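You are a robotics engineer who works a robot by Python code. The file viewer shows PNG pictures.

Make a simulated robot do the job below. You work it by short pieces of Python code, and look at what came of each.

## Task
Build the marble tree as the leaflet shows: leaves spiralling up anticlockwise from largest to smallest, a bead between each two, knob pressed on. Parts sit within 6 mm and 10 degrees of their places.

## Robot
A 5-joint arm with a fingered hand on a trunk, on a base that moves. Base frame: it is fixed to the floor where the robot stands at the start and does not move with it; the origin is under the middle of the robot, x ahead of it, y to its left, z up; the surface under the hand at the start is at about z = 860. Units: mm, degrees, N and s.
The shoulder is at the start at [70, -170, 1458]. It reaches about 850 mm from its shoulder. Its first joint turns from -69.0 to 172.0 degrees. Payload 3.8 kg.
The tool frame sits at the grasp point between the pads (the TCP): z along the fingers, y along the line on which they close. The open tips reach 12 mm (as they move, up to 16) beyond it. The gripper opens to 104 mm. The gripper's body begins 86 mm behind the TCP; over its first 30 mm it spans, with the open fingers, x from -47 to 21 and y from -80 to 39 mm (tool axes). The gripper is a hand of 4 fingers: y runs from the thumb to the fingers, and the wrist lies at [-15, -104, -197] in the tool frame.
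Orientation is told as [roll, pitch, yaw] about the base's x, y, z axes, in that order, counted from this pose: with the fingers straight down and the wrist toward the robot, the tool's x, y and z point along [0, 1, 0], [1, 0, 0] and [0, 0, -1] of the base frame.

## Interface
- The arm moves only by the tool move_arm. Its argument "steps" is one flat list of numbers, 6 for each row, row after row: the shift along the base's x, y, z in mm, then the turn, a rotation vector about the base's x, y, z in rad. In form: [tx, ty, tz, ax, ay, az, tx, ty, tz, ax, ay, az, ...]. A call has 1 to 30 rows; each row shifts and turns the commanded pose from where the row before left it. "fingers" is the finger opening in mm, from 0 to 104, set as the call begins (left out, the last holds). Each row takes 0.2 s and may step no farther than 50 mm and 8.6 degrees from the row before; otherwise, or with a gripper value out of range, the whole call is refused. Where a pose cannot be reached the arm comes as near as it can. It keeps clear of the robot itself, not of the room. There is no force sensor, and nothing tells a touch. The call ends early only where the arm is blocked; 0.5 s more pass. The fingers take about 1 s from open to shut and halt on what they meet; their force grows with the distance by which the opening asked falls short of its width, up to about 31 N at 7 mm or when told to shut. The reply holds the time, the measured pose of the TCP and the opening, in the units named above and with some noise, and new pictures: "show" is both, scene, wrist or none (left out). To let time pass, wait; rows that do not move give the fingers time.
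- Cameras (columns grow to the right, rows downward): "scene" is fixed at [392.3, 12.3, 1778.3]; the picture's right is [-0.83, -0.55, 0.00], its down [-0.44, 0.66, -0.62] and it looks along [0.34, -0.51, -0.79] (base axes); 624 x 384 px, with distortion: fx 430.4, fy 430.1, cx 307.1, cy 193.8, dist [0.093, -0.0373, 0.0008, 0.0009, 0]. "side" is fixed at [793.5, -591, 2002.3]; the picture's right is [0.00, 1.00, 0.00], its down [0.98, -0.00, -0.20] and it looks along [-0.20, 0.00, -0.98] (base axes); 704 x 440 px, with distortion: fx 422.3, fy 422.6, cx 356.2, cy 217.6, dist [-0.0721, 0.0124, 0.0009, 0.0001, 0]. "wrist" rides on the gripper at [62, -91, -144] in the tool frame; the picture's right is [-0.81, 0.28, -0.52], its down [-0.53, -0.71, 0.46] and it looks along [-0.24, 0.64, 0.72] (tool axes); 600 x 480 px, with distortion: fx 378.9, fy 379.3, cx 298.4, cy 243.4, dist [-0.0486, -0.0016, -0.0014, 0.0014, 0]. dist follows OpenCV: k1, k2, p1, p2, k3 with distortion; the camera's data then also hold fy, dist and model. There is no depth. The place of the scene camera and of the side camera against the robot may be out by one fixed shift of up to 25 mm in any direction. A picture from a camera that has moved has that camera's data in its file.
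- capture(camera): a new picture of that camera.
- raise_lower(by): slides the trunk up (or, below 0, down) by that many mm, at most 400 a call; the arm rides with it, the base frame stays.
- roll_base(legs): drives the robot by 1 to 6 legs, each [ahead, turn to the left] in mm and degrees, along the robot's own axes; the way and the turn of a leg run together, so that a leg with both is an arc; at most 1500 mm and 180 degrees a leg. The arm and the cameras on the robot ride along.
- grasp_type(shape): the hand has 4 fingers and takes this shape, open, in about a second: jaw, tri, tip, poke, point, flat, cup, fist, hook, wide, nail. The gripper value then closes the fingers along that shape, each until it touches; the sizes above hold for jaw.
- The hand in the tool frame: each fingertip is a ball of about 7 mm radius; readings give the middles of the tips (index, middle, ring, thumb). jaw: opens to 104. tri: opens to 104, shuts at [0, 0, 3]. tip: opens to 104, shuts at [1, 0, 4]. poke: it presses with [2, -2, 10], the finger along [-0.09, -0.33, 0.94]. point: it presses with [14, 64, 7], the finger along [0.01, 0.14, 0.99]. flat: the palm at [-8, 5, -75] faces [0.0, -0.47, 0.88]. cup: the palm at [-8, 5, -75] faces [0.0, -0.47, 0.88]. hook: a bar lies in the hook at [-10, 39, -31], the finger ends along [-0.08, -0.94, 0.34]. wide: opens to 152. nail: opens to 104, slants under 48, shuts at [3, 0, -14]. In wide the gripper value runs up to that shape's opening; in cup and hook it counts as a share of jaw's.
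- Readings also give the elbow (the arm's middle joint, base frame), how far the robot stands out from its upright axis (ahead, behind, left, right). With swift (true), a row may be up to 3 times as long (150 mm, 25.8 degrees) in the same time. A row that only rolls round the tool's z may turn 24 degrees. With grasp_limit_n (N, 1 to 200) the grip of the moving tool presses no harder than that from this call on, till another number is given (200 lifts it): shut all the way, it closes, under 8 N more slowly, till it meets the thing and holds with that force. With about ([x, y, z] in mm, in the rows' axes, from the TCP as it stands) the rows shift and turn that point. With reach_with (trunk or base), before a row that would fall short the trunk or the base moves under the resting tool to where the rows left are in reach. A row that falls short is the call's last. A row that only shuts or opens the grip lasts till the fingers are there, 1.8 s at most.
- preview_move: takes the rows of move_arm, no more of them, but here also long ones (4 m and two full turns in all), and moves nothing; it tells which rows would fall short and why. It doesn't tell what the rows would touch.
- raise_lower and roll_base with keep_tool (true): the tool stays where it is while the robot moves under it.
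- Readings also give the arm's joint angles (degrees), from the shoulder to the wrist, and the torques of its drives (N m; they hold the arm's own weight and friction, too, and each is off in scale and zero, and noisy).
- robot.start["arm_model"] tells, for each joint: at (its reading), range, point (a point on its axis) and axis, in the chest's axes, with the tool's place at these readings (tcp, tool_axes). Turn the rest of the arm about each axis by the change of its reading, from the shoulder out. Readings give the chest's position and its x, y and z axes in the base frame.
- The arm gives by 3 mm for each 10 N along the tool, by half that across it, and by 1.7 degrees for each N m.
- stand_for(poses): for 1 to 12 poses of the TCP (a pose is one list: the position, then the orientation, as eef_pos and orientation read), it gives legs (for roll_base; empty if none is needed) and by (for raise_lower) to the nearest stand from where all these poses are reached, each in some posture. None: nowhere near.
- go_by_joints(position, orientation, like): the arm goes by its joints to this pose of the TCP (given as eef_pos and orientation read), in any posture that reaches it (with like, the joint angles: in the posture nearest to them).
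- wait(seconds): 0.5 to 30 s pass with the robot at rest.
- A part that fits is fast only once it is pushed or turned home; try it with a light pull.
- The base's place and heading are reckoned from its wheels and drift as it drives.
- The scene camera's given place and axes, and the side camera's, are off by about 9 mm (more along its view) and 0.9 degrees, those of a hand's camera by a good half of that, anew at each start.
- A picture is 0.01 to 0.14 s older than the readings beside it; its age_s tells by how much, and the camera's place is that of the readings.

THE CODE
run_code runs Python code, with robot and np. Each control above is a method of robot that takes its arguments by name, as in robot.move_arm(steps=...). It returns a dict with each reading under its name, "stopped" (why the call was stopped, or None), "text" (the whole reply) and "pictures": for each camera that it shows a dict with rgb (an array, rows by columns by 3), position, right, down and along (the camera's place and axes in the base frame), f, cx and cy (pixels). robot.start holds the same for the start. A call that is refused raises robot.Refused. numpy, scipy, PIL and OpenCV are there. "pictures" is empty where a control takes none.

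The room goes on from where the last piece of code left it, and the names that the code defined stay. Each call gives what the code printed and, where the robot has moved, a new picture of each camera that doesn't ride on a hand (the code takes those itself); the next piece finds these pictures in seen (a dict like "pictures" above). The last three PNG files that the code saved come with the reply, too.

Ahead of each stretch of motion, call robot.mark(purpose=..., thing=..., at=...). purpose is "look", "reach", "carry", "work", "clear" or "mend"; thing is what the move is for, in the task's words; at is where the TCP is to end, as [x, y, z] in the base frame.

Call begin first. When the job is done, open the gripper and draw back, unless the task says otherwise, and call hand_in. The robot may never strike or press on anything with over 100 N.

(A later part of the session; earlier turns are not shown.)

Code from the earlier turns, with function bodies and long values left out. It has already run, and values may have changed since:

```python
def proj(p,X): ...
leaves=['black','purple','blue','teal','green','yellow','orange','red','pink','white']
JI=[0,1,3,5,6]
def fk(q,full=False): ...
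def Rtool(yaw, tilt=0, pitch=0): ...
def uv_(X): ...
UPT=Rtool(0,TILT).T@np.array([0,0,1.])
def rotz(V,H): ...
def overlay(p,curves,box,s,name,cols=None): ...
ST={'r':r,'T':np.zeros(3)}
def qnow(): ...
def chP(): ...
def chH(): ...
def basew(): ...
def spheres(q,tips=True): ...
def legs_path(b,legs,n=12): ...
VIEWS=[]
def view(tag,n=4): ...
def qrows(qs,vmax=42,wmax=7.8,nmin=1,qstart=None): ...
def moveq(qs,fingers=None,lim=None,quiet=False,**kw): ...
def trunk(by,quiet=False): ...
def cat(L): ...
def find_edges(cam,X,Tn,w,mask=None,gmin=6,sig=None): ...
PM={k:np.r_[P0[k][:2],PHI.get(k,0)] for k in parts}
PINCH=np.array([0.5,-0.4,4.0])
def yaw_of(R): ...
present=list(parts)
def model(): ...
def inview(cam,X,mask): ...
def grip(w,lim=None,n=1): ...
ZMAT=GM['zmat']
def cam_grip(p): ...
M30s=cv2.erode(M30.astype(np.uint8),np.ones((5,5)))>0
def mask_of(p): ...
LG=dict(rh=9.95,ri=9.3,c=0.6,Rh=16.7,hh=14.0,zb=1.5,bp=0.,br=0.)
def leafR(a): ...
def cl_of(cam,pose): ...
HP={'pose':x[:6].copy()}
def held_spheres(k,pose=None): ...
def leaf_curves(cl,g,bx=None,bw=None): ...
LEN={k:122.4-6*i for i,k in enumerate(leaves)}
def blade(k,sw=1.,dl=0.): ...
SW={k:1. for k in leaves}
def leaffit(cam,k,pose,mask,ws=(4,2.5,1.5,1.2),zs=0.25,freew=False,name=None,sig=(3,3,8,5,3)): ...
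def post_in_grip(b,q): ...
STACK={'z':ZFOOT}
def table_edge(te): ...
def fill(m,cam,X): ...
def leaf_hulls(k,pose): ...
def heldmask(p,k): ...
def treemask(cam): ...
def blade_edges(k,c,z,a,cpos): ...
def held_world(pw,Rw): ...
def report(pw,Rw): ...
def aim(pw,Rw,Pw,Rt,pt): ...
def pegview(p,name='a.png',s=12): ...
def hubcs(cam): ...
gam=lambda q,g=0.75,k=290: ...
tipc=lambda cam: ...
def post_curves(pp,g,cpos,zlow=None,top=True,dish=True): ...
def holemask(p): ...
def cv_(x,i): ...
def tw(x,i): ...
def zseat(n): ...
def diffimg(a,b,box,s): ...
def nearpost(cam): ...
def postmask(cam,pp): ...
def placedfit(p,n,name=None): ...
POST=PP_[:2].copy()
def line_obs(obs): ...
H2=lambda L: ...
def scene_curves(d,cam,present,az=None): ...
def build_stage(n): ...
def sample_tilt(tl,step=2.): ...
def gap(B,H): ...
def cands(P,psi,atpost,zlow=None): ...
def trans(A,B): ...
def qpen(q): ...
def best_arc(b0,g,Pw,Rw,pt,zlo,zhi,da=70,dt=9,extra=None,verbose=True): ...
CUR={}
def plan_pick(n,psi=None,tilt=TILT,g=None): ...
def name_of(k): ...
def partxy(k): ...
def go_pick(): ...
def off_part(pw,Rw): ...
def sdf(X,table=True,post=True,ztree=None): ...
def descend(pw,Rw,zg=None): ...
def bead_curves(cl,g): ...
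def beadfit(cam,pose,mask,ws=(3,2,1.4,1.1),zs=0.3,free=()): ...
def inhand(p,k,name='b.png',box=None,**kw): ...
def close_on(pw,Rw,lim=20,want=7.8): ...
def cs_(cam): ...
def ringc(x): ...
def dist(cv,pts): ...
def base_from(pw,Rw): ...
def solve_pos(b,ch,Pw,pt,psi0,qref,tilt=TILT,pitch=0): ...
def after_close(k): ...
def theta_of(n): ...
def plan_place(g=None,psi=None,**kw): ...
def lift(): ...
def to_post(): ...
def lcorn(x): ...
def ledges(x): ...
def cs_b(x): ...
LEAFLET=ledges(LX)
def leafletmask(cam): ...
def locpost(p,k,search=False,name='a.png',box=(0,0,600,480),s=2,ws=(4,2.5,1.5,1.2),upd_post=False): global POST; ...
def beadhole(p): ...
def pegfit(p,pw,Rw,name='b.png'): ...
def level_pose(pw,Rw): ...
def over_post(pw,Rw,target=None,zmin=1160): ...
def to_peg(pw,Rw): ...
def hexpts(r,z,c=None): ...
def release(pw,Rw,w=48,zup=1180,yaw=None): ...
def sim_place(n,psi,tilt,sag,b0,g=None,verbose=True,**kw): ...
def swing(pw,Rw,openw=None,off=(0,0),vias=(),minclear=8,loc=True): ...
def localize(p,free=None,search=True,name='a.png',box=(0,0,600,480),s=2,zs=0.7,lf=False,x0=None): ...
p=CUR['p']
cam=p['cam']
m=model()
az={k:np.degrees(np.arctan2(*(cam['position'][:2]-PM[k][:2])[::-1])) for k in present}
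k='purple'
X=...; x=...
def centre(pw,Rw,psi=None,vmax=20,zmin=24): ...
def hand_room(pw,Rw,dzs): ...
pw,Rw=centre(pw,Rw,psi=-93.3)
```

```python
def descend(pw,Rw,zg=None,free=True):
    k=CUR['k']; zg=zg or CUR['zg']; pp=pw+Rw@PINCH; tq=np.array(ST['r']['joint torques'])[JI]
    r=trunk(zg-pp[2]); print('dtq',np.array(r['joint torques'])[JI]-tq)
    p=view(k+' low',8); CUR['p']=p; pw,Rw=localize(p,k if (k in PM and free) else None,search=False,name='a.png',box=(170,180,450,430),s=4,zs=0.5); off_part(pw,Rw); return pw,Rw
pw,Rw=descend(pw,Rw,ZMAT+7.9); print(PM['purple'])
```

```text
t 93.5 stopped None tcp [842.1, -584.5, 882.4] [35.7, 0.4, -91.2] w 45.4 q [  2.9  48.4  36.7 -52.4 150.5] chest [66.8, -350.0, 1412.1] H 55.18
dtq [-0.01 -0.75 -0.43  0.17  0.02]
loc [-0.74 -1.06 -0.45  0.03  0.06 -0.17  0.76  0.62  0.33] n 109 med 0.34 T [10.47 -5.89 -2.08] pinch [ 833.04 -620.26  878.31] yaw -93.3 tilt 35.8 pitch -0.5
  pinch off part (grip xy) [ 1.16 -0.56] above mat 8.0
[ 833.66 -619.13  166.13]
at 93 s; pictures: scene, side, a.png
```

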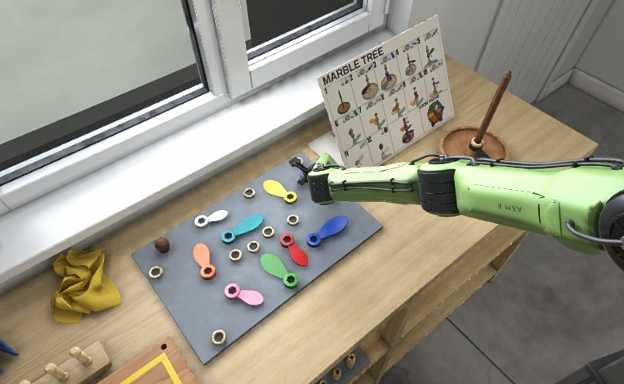

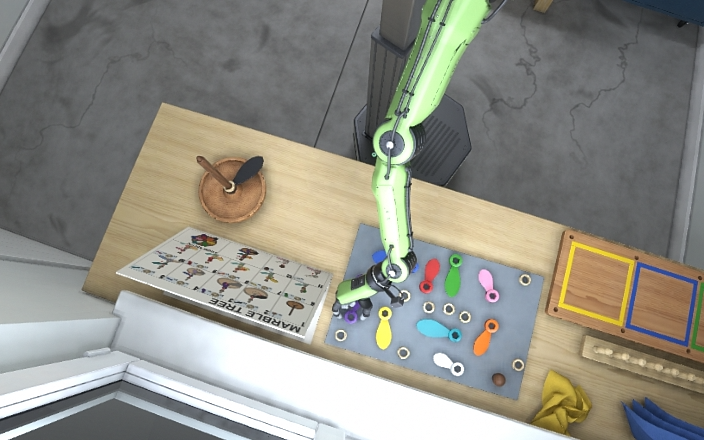

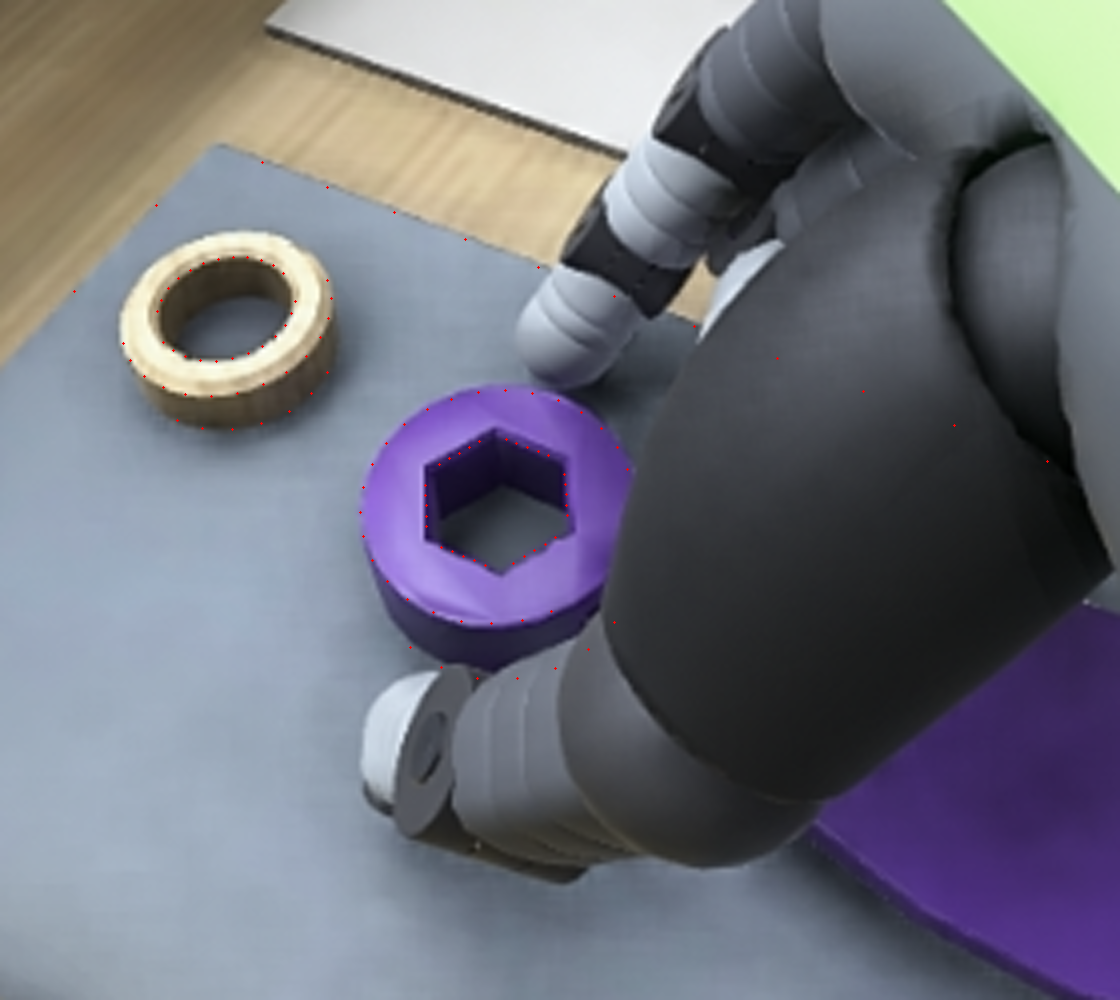

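```python
grip(0,20); p=after_close('purple'); inhand(p,'purple'); plan_place()
```

```text
t 95.0 stopped None tcp [842.1, -584.5, 881.9] [35.7, 0.5, -91.2] w 29.0 q [  2.9  48.4  36.7 -52.4 150.5] chest [67.0, -350.2, 1412.0] H 55.18
tips [1.7, 19.9, 4.5] [0.1, -21.8, 3.8] tq [4.55, 15.38, 1.05, 2.76, 0.23, 0.03, 0.21]
loc [-0.28  0.14 -0.36 -0.01  0.05  0.    0.    0.    0.  ] n 60 med 0.18 T [10.17 -5.79 -2.08] pinch [ 832.78 -620.16  878.  ] yaw -93.3 tilt 35.8 pitch -0.5
expected [  -0.4     0.79   -0.33 -100.64   -4.58    2.52]
in hand [ -0.48   1.49  -0.26 -98.62  -3.55   5.08] med 0.15
arc 98 -73.1 (resid 2) cost 7.0 q [-46. 111.  95.  -9. 167.] z -308 [-323 -292] dq 3.9 gap 37
place yaw -64.7 tilt 34.3 pitch -4.5 chest 1486 swing clear 7 lean 26 drive clear 7
clear at seat 19.0 chest low 1237
at 95 s; pictures: scene, side, b.png
```

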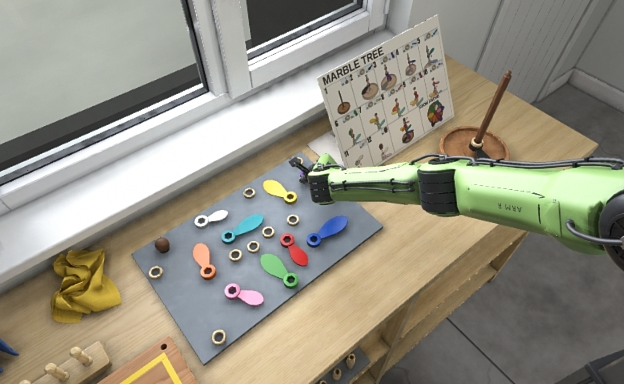

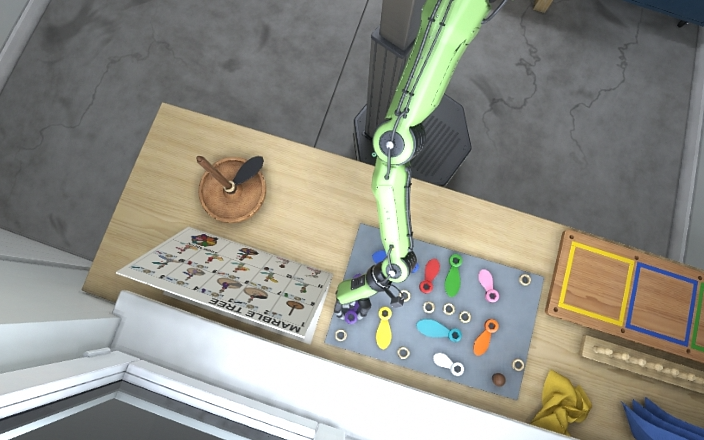

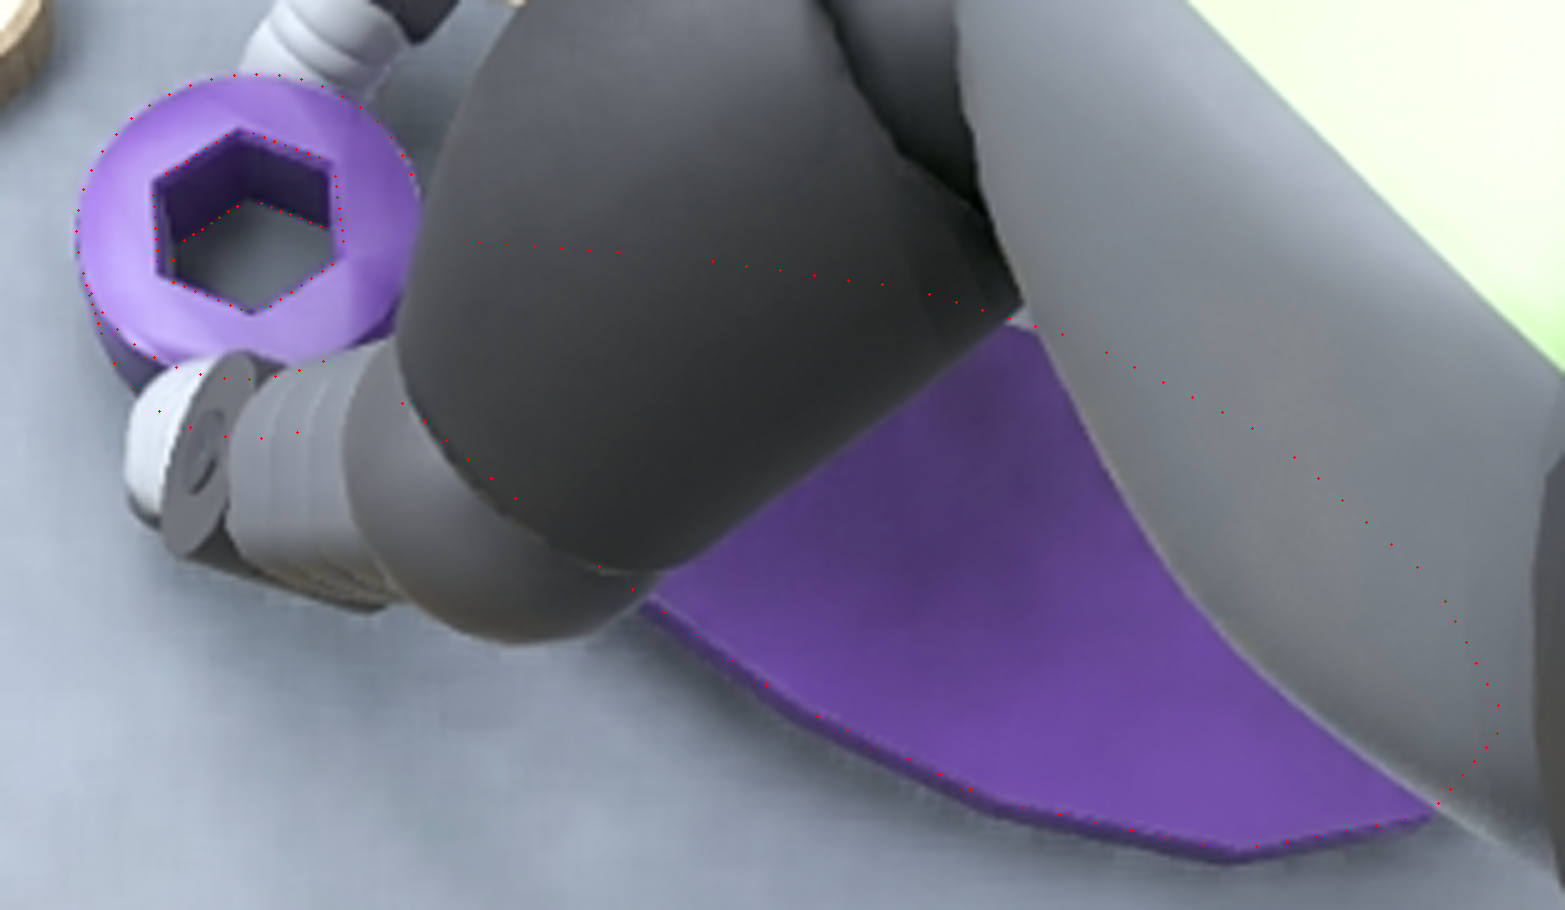

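```python
p=lift(); plan_place(CUR['g2'])
```

```text
t 96.5 stopped None tcp [841.4, -586.6, 956.0] [36.0, 0.1, -91.2] w 29.1 q [  2.3  48.6  37.9 -53.2 150.9] chest [66.1, -350.8, 1483.8] H 55.18
[4.2, 20.0, 4.2] [1.4, -22.4, 2.8]
in hand [ -1.15   3.08   1.45 -99.3   -1.7    3.63] med 0.18
arc 99 -73.1 (resid 2) cost 7.0 q [-47. 112.  95. -11. 166.] z -310 [-325 -295] dq 3.8 gap 37
place yaw -64.0 tilt 32.3 pitch -3.3 chest 1486 swing clear 6 lean 25 drive clear 5
clear at seat 19.0 chest low 1239
at 96 s; pictures: scene, side, b.png
```

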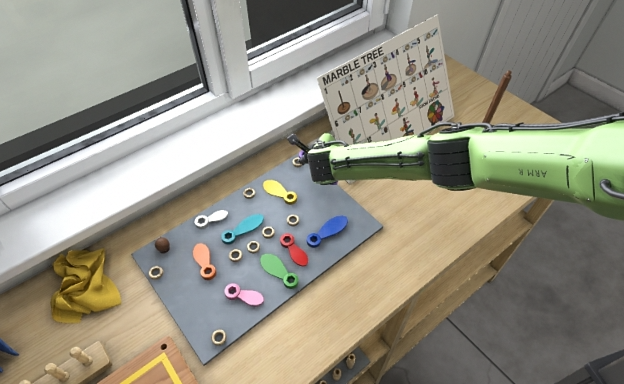

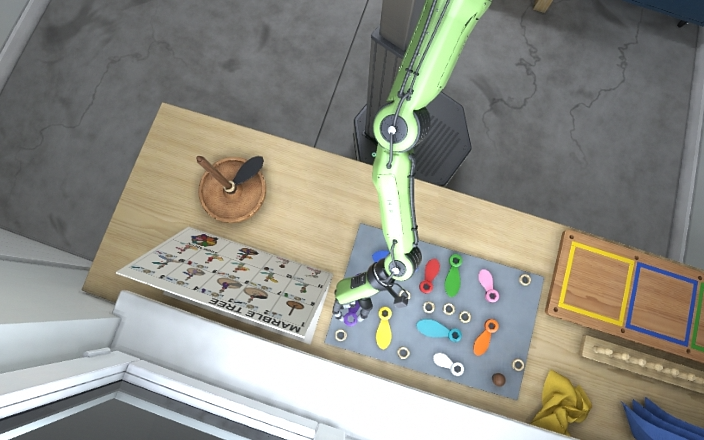

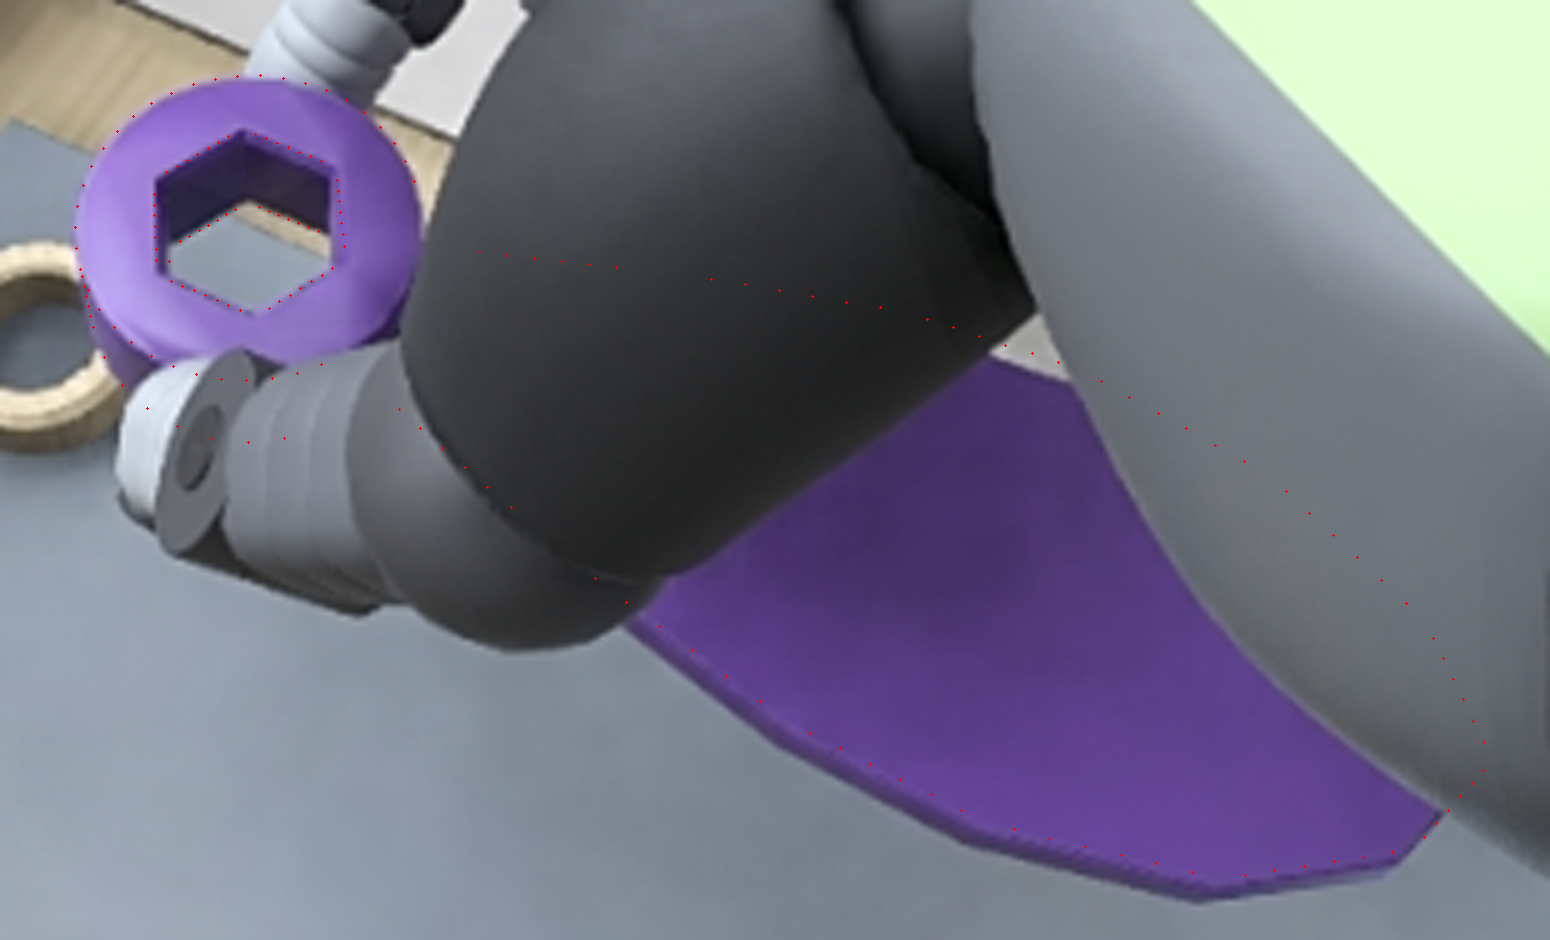

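```python
def edge_score(cam,k,x,mask):
    g={**LG,'th':0.,'zb':LG['zb']+1.5}; cl=cl_of(cam,x); X,T,nh=leaf_curves(cl,g,*blade(k,SW[k],0)); R=leafR(x[3:6]); X=x[:3]+X@R.T; T=T@R.T
    e,n,ok=find_edges(cam,X,T,1.5,mask,gmin=4); r=((proj(cam,X)-e)*n).sum(1); s=np.where(ok,np.exp(-r*r/0.5),0)
    return s[:nh].sum(),s[nh:].sum()
def multifit(p,k,dy=(-3,0,3),dp=(-3,0,3),dr=(-3,0,3),verbose=True):
    cg=cam_grip(p); res=[]
    for a in dy:
        for b in dp:
            for c in dr:
                x,m,X=leaffit(cg,k,HP['pose']+[0,0,0,a,b,c],M30s,zs=0.8,ws=(3,2,1.4,1.1)); sc=edge_score(cg,k,x,M30s); res.append((sum(sc),sc,x,m))
    res.sort(key=lambda r:-r[0])
    if verbose:
        for r in res[:6]: print(np.round(r[1],1),r[2],round(r[3],2))
    return res
res=multifit(p,'purple'); HP['pose']=res[0][2]; inhand(p,'purple',ws=(1.2,))
```

```text
[65.5 32.5] [ -0.77   3.26   0.8  -99.65  -1.21   3.93] 0.13
[65.5 30.5] [ -0.72   3.28   0.69 -99.67  -1.26   3.94] 0.13
[66.3 29.7] [ -1.06   3.13   1.29 -99.83  -1.41   3.81] 0.16
[65.5 30. ] [ -0.73   3.26   0.77 -99.67  -1.22   3.77] 0.12
[65.2 30.3] [ -1.05   3.14   1.3  -99.78  -1.43   3.68] 0.15
[65.5 29.6] [ -1.08   3.13   1.31 -99.81  -1.38   3.79] 0.17
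in hand [  -0.77    3.26    0.77 -100.1    -1.1     3.99] med 0.12
at 96 s; pictures: b.png
```

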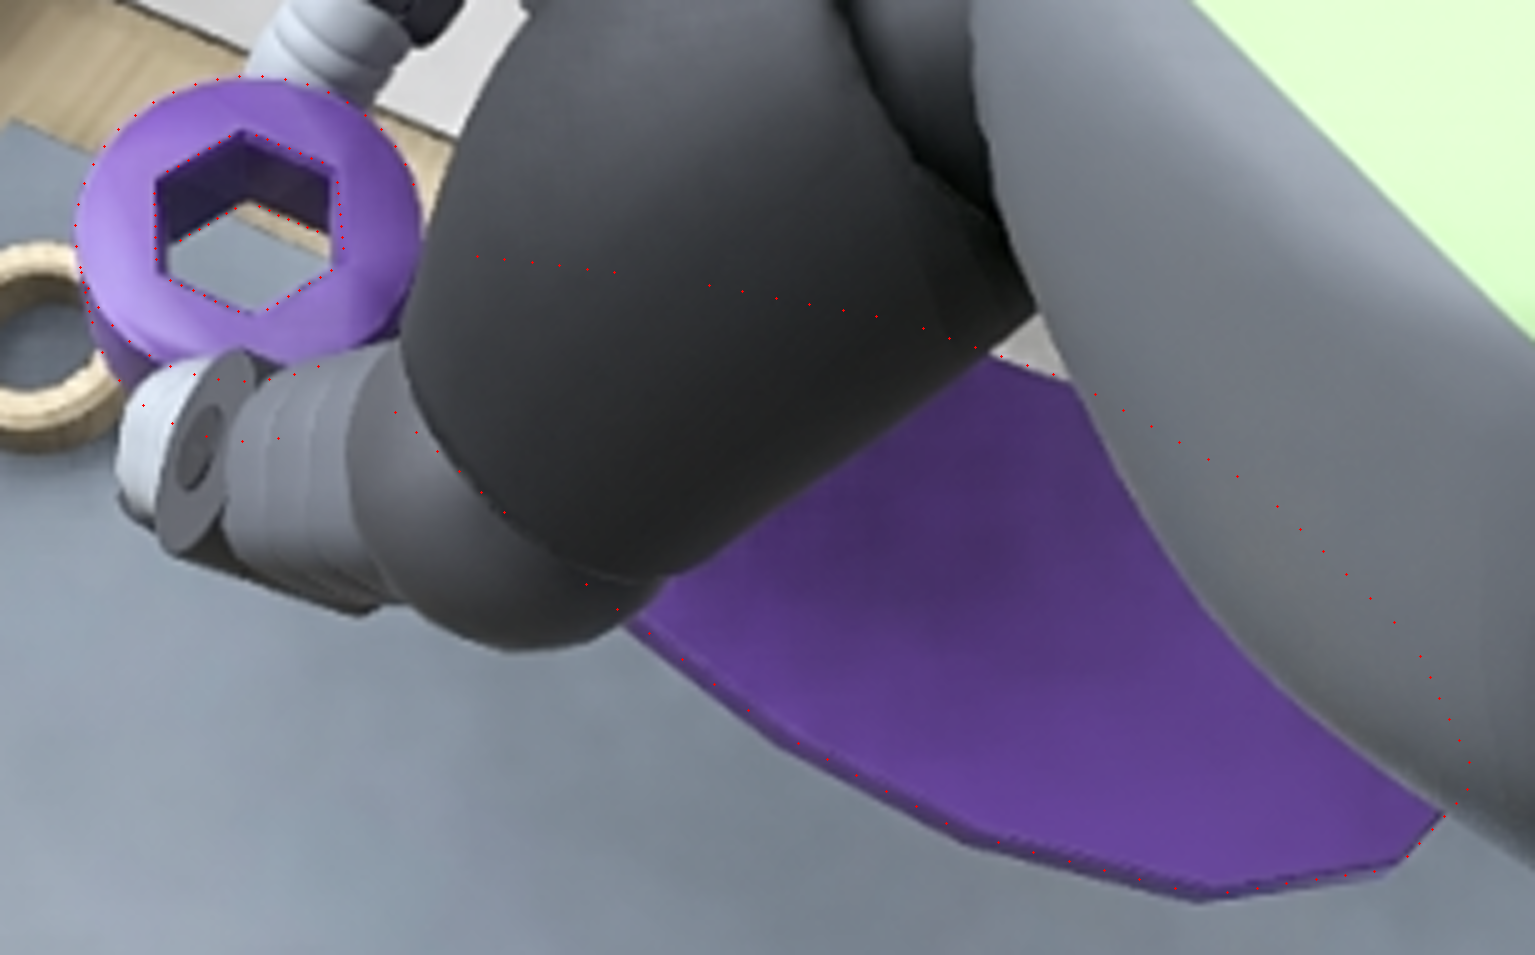

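```python
plan_place(CUR['g2']); o=CUR['arc2']; ex=held_spheres('purple')
def show_path(qs,b=None,ch=None,ex=None):
    b=basew() if b is None else b; ch=chP()[2] if ch is None else ch
    rows,qk=qrows(qs)
    for q in qk:
        X,rr=spheres(q); p_,R_=fk(q)
        if ex is not None: X=np.r_[X,p_+ex[:,:3]@R_.T]; rr=np.r_[rr,ex[:,3]]
        X=rotz(X,b[2])+np.r_[b[:2],ch]; d=sdf(X,ztree=STACK['z']+2)-rr; i=d.argmin(); pp=rotz(p_,b[2])+np.r_[b[:2],ch]
        print(q.round(),'tcp',uv_(pp)[0].round(),'min',round(d[i]),i,'lean',round(np.degrees(np.arccos((R_@UPT)[2]))))
def show_drive(q,legs,ch,ex):
    pa=legs_path(basew(),legs,12); out=[]
    for b in pa:
        X,rr=spheres(q); p_,R_=fk(q)
        if ex is not None: X=np.r_[X,p_+ex[:,:3]@R_.T]; rr=np.r_[rr,ex[:,3]]
        X=rotz(X,b[2])+np.r_[b[:2],ch]; d=sdf(X,ztree=STACK['z']+2)-rr; i=d.argmin(); out.append((round(d[i]),int(i)))
    print(out,'gap',gap(pa[:,:2],pa[:,2]).round())
show_path([o[4]],ex=ex); show_drive(o[4],[o[1:3]],1486,ex); print(chP(),o[5])
```

```text
arc 99 -74.2 (resid 2) cost 6.1 q [-47. 115.  95.  -9. 167.] z -303 [-318 -288] dq 3.8 gap 35
place yaw -63.2 tilt 31.8 pitch -3.7 chest 1486 swing clear 6 lean 26 drive clear 12
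clear at seat 19.0 chest low 1232
[  2.  50.  39. -53. 151.] tcp [ 983. -352.  966.] min 6 1 lean 7
[ -0.  52.  41. -51. 152.] tcp [1002. -351.  990.] min 8 1 lean 10
[ -3.  55.  44. -49. 153.] tcp [1024. -347. 1023.] min 14 1 lean 13
[ -5.  59.  47. -47. 153.] tcp [1044. -339. 1056.] min 22 1 lean 16
[ -8.  62.  50. -44. 154.] tcp [1060. -326. 1090.] min 29 11 lean 19
[-10.  66.  53. -42. 155.] tcp [1072. -308. 1123.] min 44 10 lean 22
[-13.  69.  56. -39. 156.] tcp [1080. -285. 1155.] min 71 10 lean 24
[-16.  73.  59. -37. 157.] tcp [1082. -257. 1184.] min 84 17 lean 25
[-19.  77.  62. -34. 158.] tcp [1079. -226. 1208.] min 85 17 lean 26
[-22.  81.  66. -32. 159.] tcp [1070. -193. 1228.] min 93 17 lean 26
[-25.  84.  69. -29. 160.] tcp [1055. -159. 1242.] min 106 17 lean 26
[-27.  88.  72. -27. 161.] tcp [1036. -125. 1251.] min 124 0 lean 24
[-30.  92.  75. -24. 162.] tcp [1012.  -94. 1254.] min 143 1 lean 22
[-33.  95.  78. -22. 162.] tcp [ 985.  -65. 1253.] min 166 1 lean 20
[-35.  99.  81. -20. 163.] tcp [ 955.  -39. 1247.] min 192 1 lean 17
[-38. 102.  84. -18. 164.] tcp [ 923.  -18. 1238.] min 221 1 lean 14
[-40. 105.  87. -16. 165.] tcp [ 889.   -1. 1227.] min 252 1 lean 11
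[-43. 108.  90. -13. 166.] tcp [ 853.   12. 1214.] min 284 11 lean 7
[-45. 112.  93. -11. 166.] tcp [ 817.   20. 1199.] min 281 32 lean 4
[-47. 114.  95. -10. 167.] tcp [ 789.   24. 1188.] min 272 32 lean 3
[-47. 115.  95.  -9. 167.] tcp [ 777.   24. 1183.] min 269 31 lean 4
[(271, 31), (271, 31), (271, 31), (215, 32), (169, 32), (141, 9), (114, 0), (115, 17), (128, 17), (92, 32), (32, 32), (12, 31), (17, 29)] gap [68. 69. 72. 78. 87. 86. 72. 61. 52. 47. 45. 47. 35.]
[  66.1 -350.8 1483.8] -303.28738694627356
at 96 s; pictures: none, as the robot has not moved
```

```python
pw,Rw=to_post(); inhand(VIEWS[-1],'purple')
```

```text
t 101.0 stopped None tcp [748.8, -171.7, 1182.7] [31.6, 3.6, 12.9] w 28.3 q [-47.7 115.   95.4  -9.6 167.4] chest [66.5, -352.0, 1486.1] H 55.18
t 104.8 stopped None tcp [489.3, -940.5, 1183.8] [31.7, 3.6, -63.2] w 28.4 q [-47.7 115.   95.4  -9.6 167.4] chest [152.2, -321.3, 1484.4] H -21.0
in hand [  -1.09    3.91    2.63 -101.62    0.24    1.2 ] med 0.23
locpost [20.9  11.51  0.12 -0.1   0.11  1.8  -0.27 -0.7   0.33  0.09 -1.51] n [45, 61, 1, 59] med 0.17 T [ 1.46 -8.34 -0.28]
  part: off post (grip xy) [-1.77 -0.6 ] z mid 1182.7 yaw,pitch,roll [-165.19    0.97   -2.53] | hand yaw -63.5 tilt 31.5 pitch -3.5
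base [ 152.1  -330.37  -21.27] planned [ 151.86 -333.42  -21.11]
in hand [  -0.52    4.14    1.68 -102.32    0.53    1.5 ] med 0.12
at 105 s; pictures: scene, side, a.png, b.png
```

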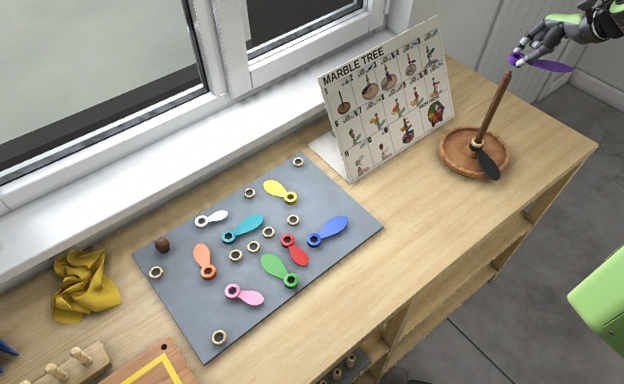

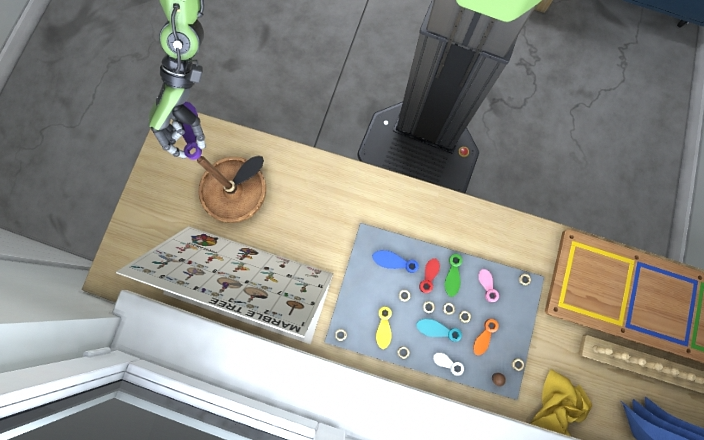

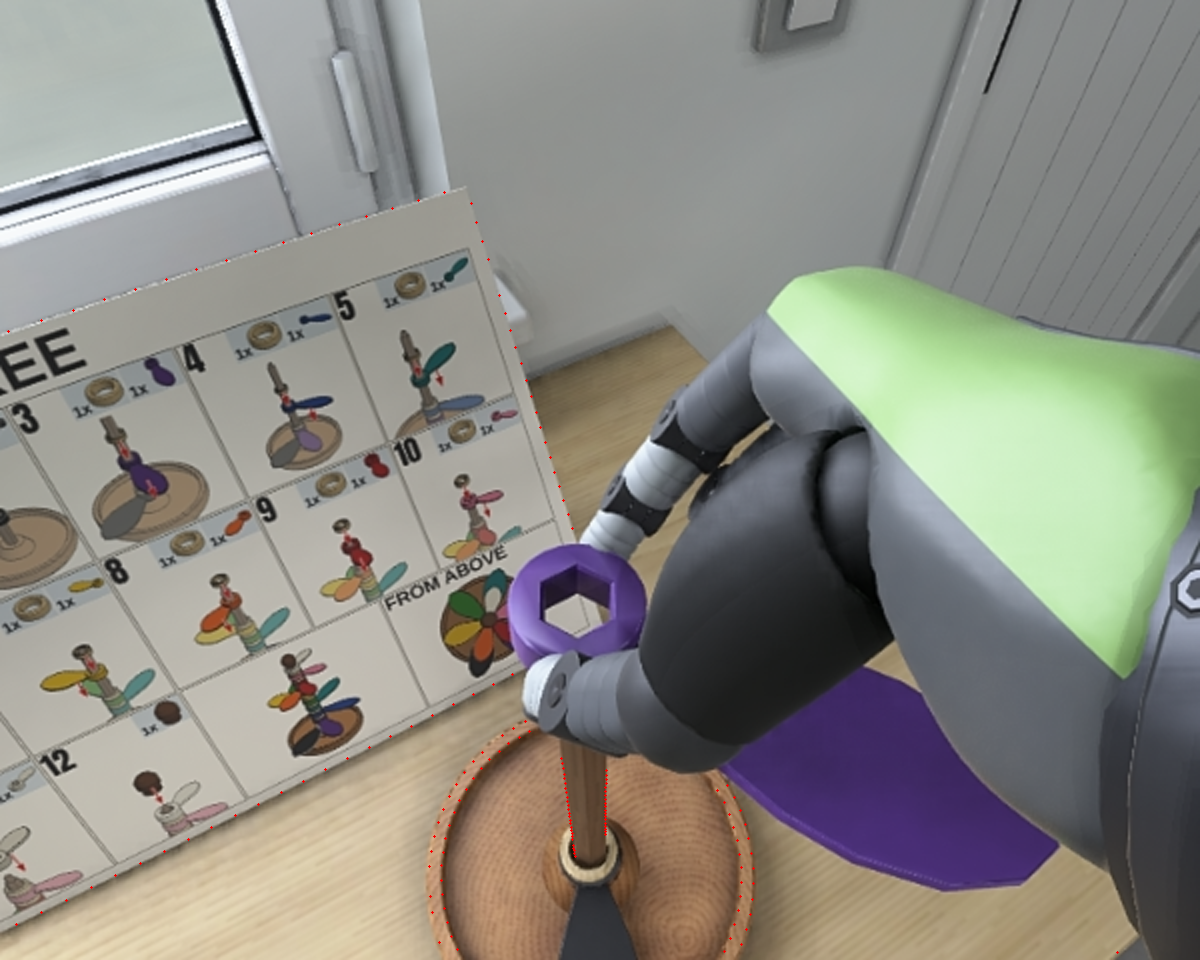

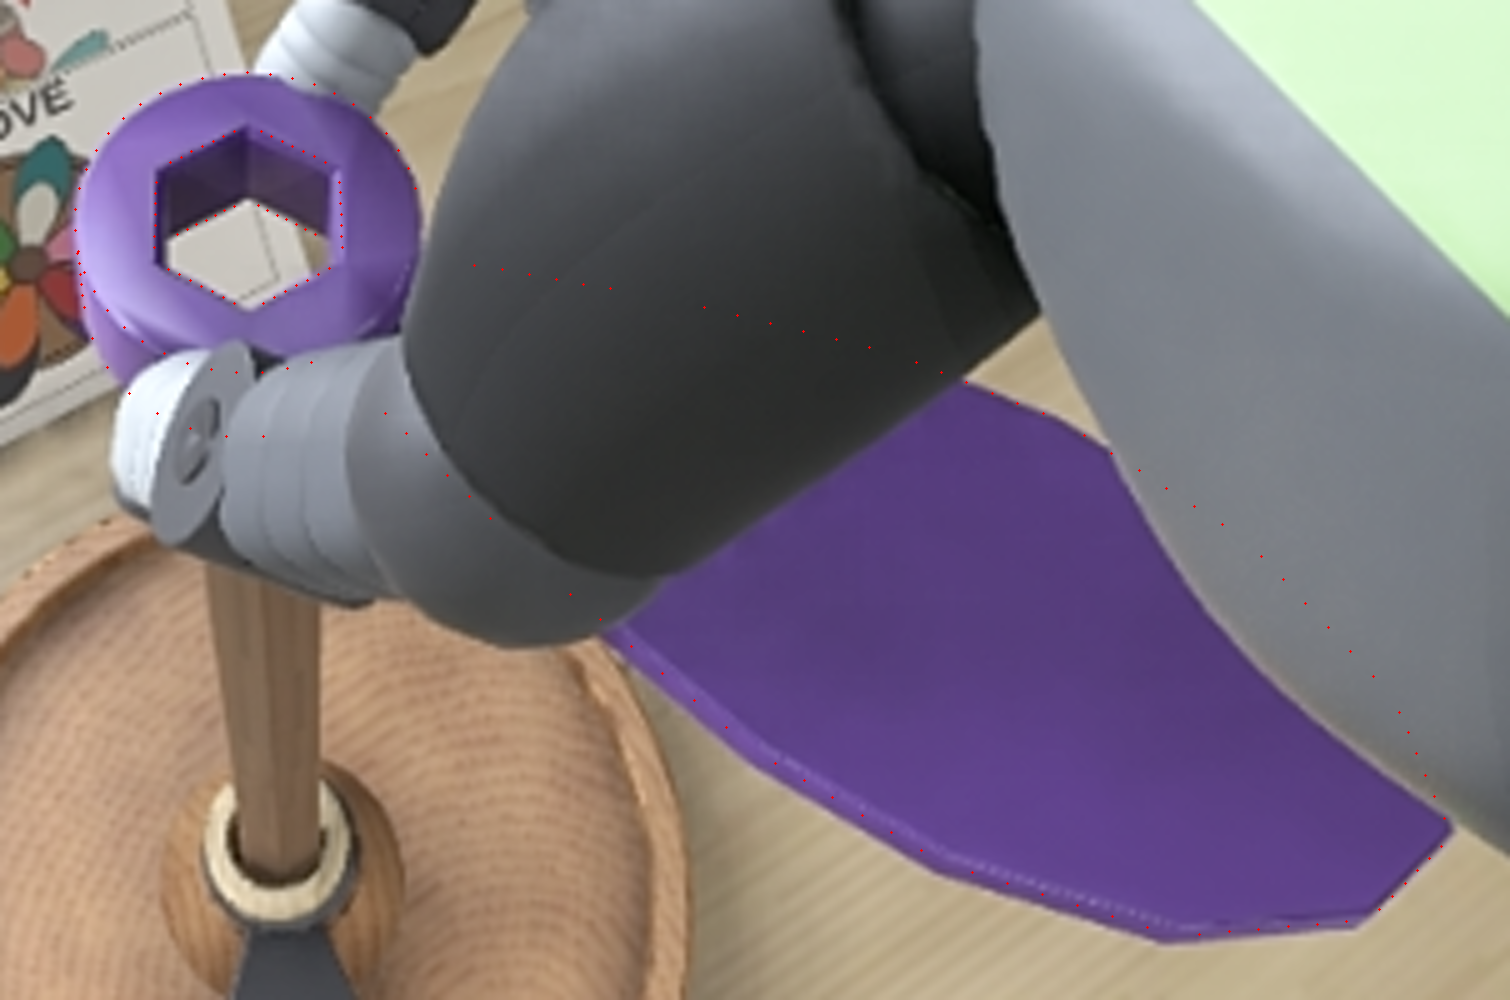

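```python
print(ST['r']['fingertips']); res=multifit(VIEWS[-1],'purple',dy=(-2,2),dp=(-2,2),dr=(-2,2)); HP['pose']=np.mean([r[2] for r in res[:4]],0); report(pw,Rw)
pw,Rw=over_post(pw,Rw)
```

```text
[[4.2, 20.0, 4.2], [-9.0, -3.2, -58.0], [-25.6, -3.8, -65.9], [3.6, -22.0, 3.0]]
[70.3 28.6] [  -1.1     3.92    2.64 -101.62    0.25    1.05] 0.22
[70.3 27.8] [  -0.94    3.96    2.37 -101.57    0.14    1.23] 0.18
[70.1 27.2] [  -1.17    3.93    2.7  -101.65    0.38    0.75] 0.18
[69.3  8. ] [  -0.44    4.13    1.56 -102.38    0.47    1.61] 0.14
[66.2  6.1] [  -0.12    4.24    1.03 -102.57    0.21    1.84] 0.14
[66.1  6.1] [  -0.11    4.24    1.02 -102.58    0.2     1.9 ] 0.14
  part: off post (grip xy) [-1.61 -0.52] z mid 1182.3 yaw,pitch,roll [-165.38    1.03   -2.57] | hand yaw -63.5 tilt 31.5 pitch -3.5
aim [-46.95 114.83  95.86 -10.59 163.88] 1185.7661264507037
t 105.5 stopped None tcp [491.8, -943.0, 1186.9] [30.1, 1.5, -61.3] w 28.4 q [-47.  114.9  95.7 -10.3 164.2] chest [152.5, -321.4, 1484.4] H -20.98
in hand [  -0.63    4.08    1.83 -102.22    0.69    1.66] med 0.13
locpost [-0.63 -0.14  0.13 -0.06  0.06 -0.05 -0.05 -0.22 -0.02 -0.11 -1.24] n [56, 65, 0, 59] med 0.15 T [ 1.72 -7.82 -0.33]
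  part: off post (grip xy) [ 0.88 -0.31] z mid 1185.3 yaw,pitch,roll [-163.86    0.35    0.25] | hand yaw -61.6 tilt 30.0 pitch -1.4
at 106 s; pictures: scene, side
```

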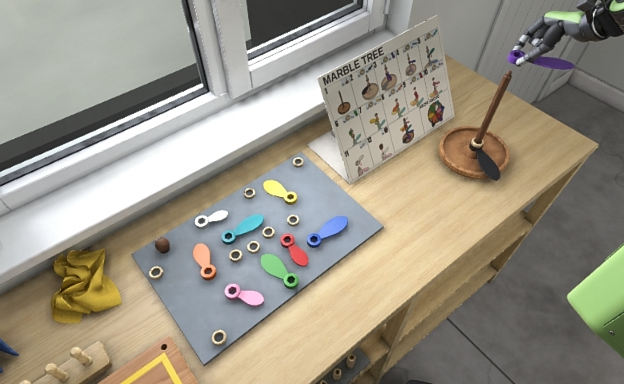

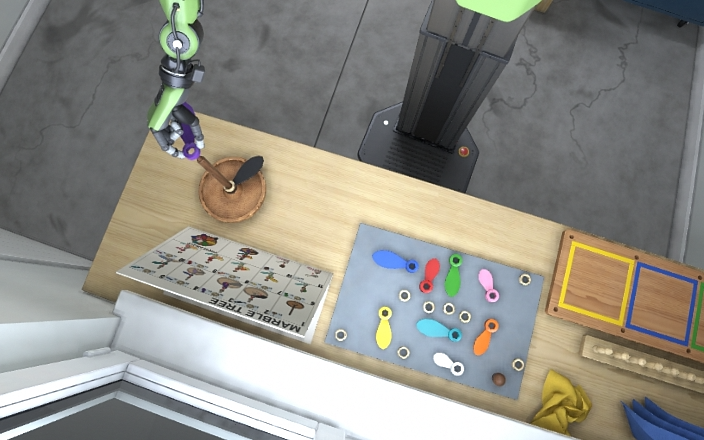

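```python
pw,Rw=to_peg(pw,Rw)
```

```text
t 106.6 stopped None tcp [490.8, -941.6, 1151.5] [30.1, 1.0, -61.5] w 28.4 q [-46.8 114.8  96.1 -11.  163.9] chest [152.7, -320.0, 1448.0] H -20.99
in hand [  -0.46    4.15    1.6  -102.37    0.47    1.76] med 0.11
locpost [ 0.74 -1.75  0.84 -0.08  0.04  0.19 -0.06 -0.44 -0.    0.16 -1.34] n [44, 61, 0, 57] med 0.17 T [ -0.6  -10.75  -0.14]
  part: off post (grip xy) [1.23 0.68] z mid 1150.2 yaw,pitch,roll [-163.96    0.26    0.83] | hand yaw -61.6 tilt 30.0 pitch -0.9
  peg: n 22 part off peg (grip xy) [1.09 0.48]
at 107 s; pictures: scene, side, b.png
```

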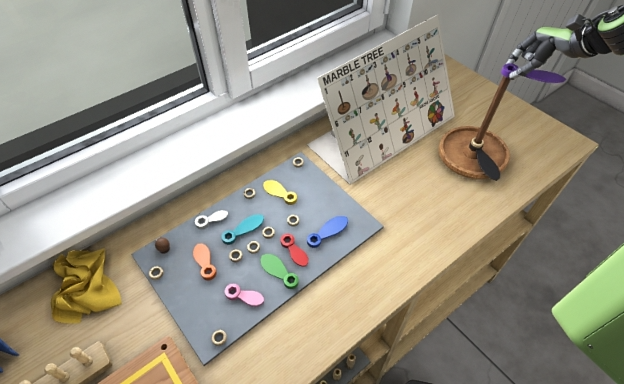

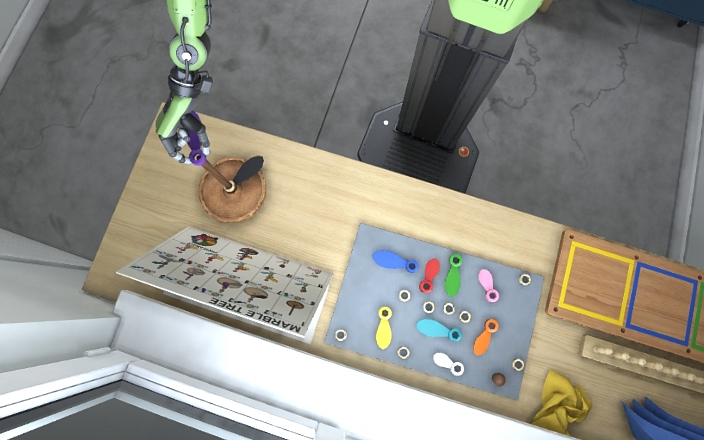

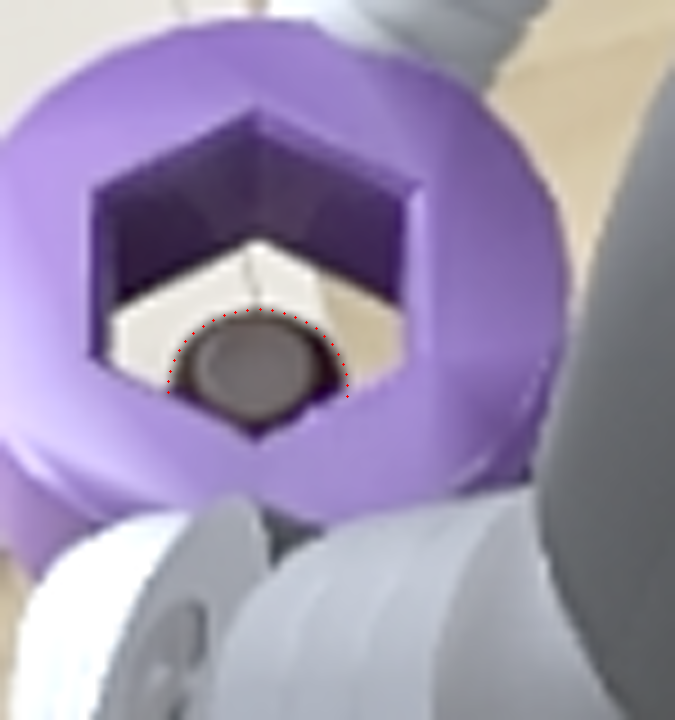

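```python
def trim(pw,Rw,gain=1.0,zmin=1143):
    k=CUR['k']; Rt,pt=level_pose(pw,Rw); tg=(CUR['peg']+POST)/2; q,z=aim(pw,Rw,tg,Rt,pt); print('aim',q,z); assert q is not None and zmin<z<1165
    moveq([q],vmax=15,nmin=1); p=view(k+' trimmed',10); inhand(p,k,name=None); pw,Rw=locpost(p,k,name=None); CUR['peg']=pegfit(p,pw,Rw,name=None); return pw,Rw
def to_hex(pw,Rw,z=1129):
    k=CUR['k']; c,R=held_world(pw,Rw); before=HP['pose'].copy()
    trunk(z-c[2]); p=view(k+' hex',10); inhand(p,k,name='b.png',box=(235,245,360,360),zs=0.8); print('  shift in hand',HP['pose']-before); pw,Rw=locpost(p,k,name=None); print('  tq',np.array(ST['r']['joint torques'])[JI]); return pw,Rw
pw,Rw=trim(pw,Rw)
c,R=held_world(pw,Rw)
if np.linalg.norm(c[:2]-(CUR['peg']+POST)/2)<1.0: pw,Rw=to_hex(pw,Rw,1131)
```

```text
aim [-47.14 115.    95.35  -9.37 163.95] 1148.2916220291677
t 107.2 stopped None tcp [490.0, -941.8, 1148.7] [30.0, 2.0, -60.6] w 28.4 q [-47.2 114.8  95.3  -9.1 163.8] chest [152.9, -322.1, 1447.9] H -20.99
in hand [  -0.27    4.24    1.34 -102.54    0.22    2.13] med 0.13
locpost [ 0.07  0.36  0.96 -0.15  0.09 -0.09  0.05 -0.47 -0.07  0.04 -0.88] n [38, 64, 0, 59] med 0.23 T [ 0.81 -9.2  -0.22]
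  part: off post (grip xy) [ 0.21 -0.76] z mid 1146.8 yaw,pitch,roll [-163.37   -0.38    0.26] | hand yaw -60.8 tilt 29.8 pitch -2.0
  peg: n 25 part off peg (grip xy) [ 0.17 -1.03]
t 107.9 stopped None tcp [490.9, -941.8, 1133.3] [30.0, 2.0, -60.6] w 28.4 q [-47.1 114.9  95.3  -9.1 163.8] chest [152.4, -321.3, 1431.8] H -20.98
in hand [  -0.36    4.32    1.48 -102.27    0.87    1.97] med 0.12
  shift in hand [-0.09  0.08  0.13  0.27  0.65 -0.16]
locpost [-1.08  0.55  0.14 -0.09  0.09 -0.07  0.04 -0.05  0.04  0.23 -0.94] n [36, 63, 0, 57] med 0.17 T [ 0.88 -7.99 -0.29]
  part: off post (grip xy) [-0.41 -0.12] z mid 1131.2 yaw,pitch,roll [-163.15    0.35    0.15] | hand yaw -60.9 tilt 29.9 pitch -1.9
  tq [10.66  9.66 -1.84 -0.22  0.24]
at 108 s; pictures: scene, side, b.png
```

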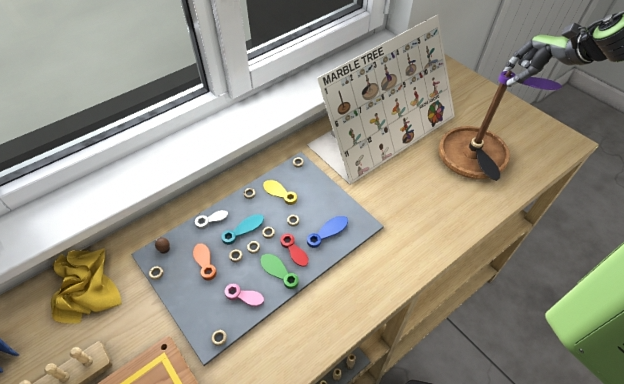

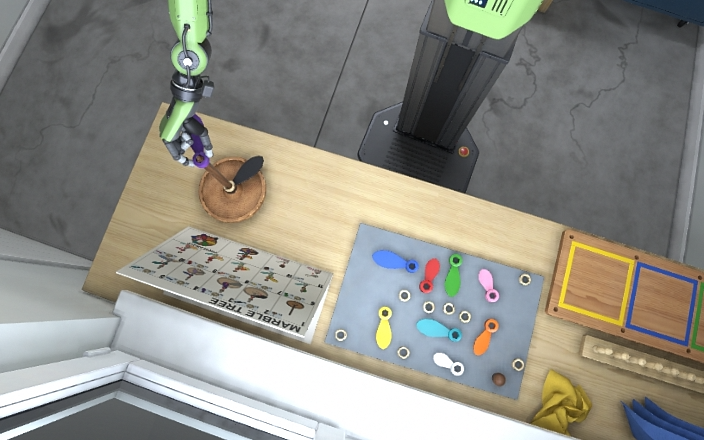

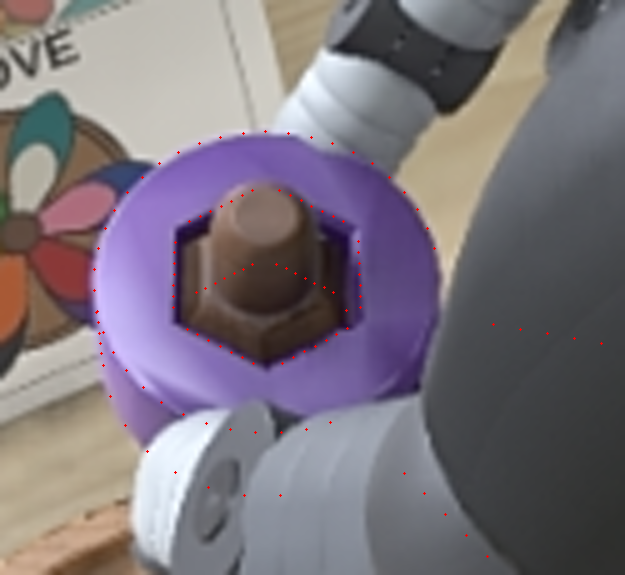

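```python
def to_seat(pw,Rw,above=1.2):
    n,k=CUR['n'],CUR['k']; c,R=held_world(pw,Rw); before=HP['pose'].copy(); zm=zseat(n)+(7 if k in leaves else 5.5)
    trunk(zm+above-c[2]); p=view(k+' seat',10); inhand(p,k,name=None,zs=0.8); print('  shift in hand',HP['pose']-before,'due mid',zm); pw,Rw=locpost(p,k,name='a.png',box=(100,120,600,480)); print('  tq',np.array(ST['r']['joint torques'])[JI]); return pw,Rw
pw,Rw=to_seat(pw,Rw)
```

```text
t 110.7 stopped None tcp [490.8, -942.2, 933.3] [30.1, 1.9, -60.6] w 27.8 q [-47.1 115.   95.2  -9.1 163.9] chest [152.6, -321.9, 1231.2] H -21.01
in hand [  -0.01    4.36    1.11 -102.49    0.56    2.02] med 0.15
  shift in hand [ 0.34  0.04 -0.37 -0.22 -0.31  0.05] due mid 929.0
locpost [ 0.63 -0.19 -0.52 -0.04  0.06  0.11  0.58 -0.18  0.12  1.03  0.26] n [31, 54, 0, 14] med 0.19 T [-0.82 -8.89 -0.19]
  part: off post (grip xy) [-0.05 -0.25] z mid 929.7 yaw,pitch,roll [-163.3     0.11    0.18] | hand yaw -60.8 tilt 30.0 pitch -1.9
  tq [10.01  8.58 -1.45 -0.39  0.15]
at 111 s; pictures: scene, side, a.png
```

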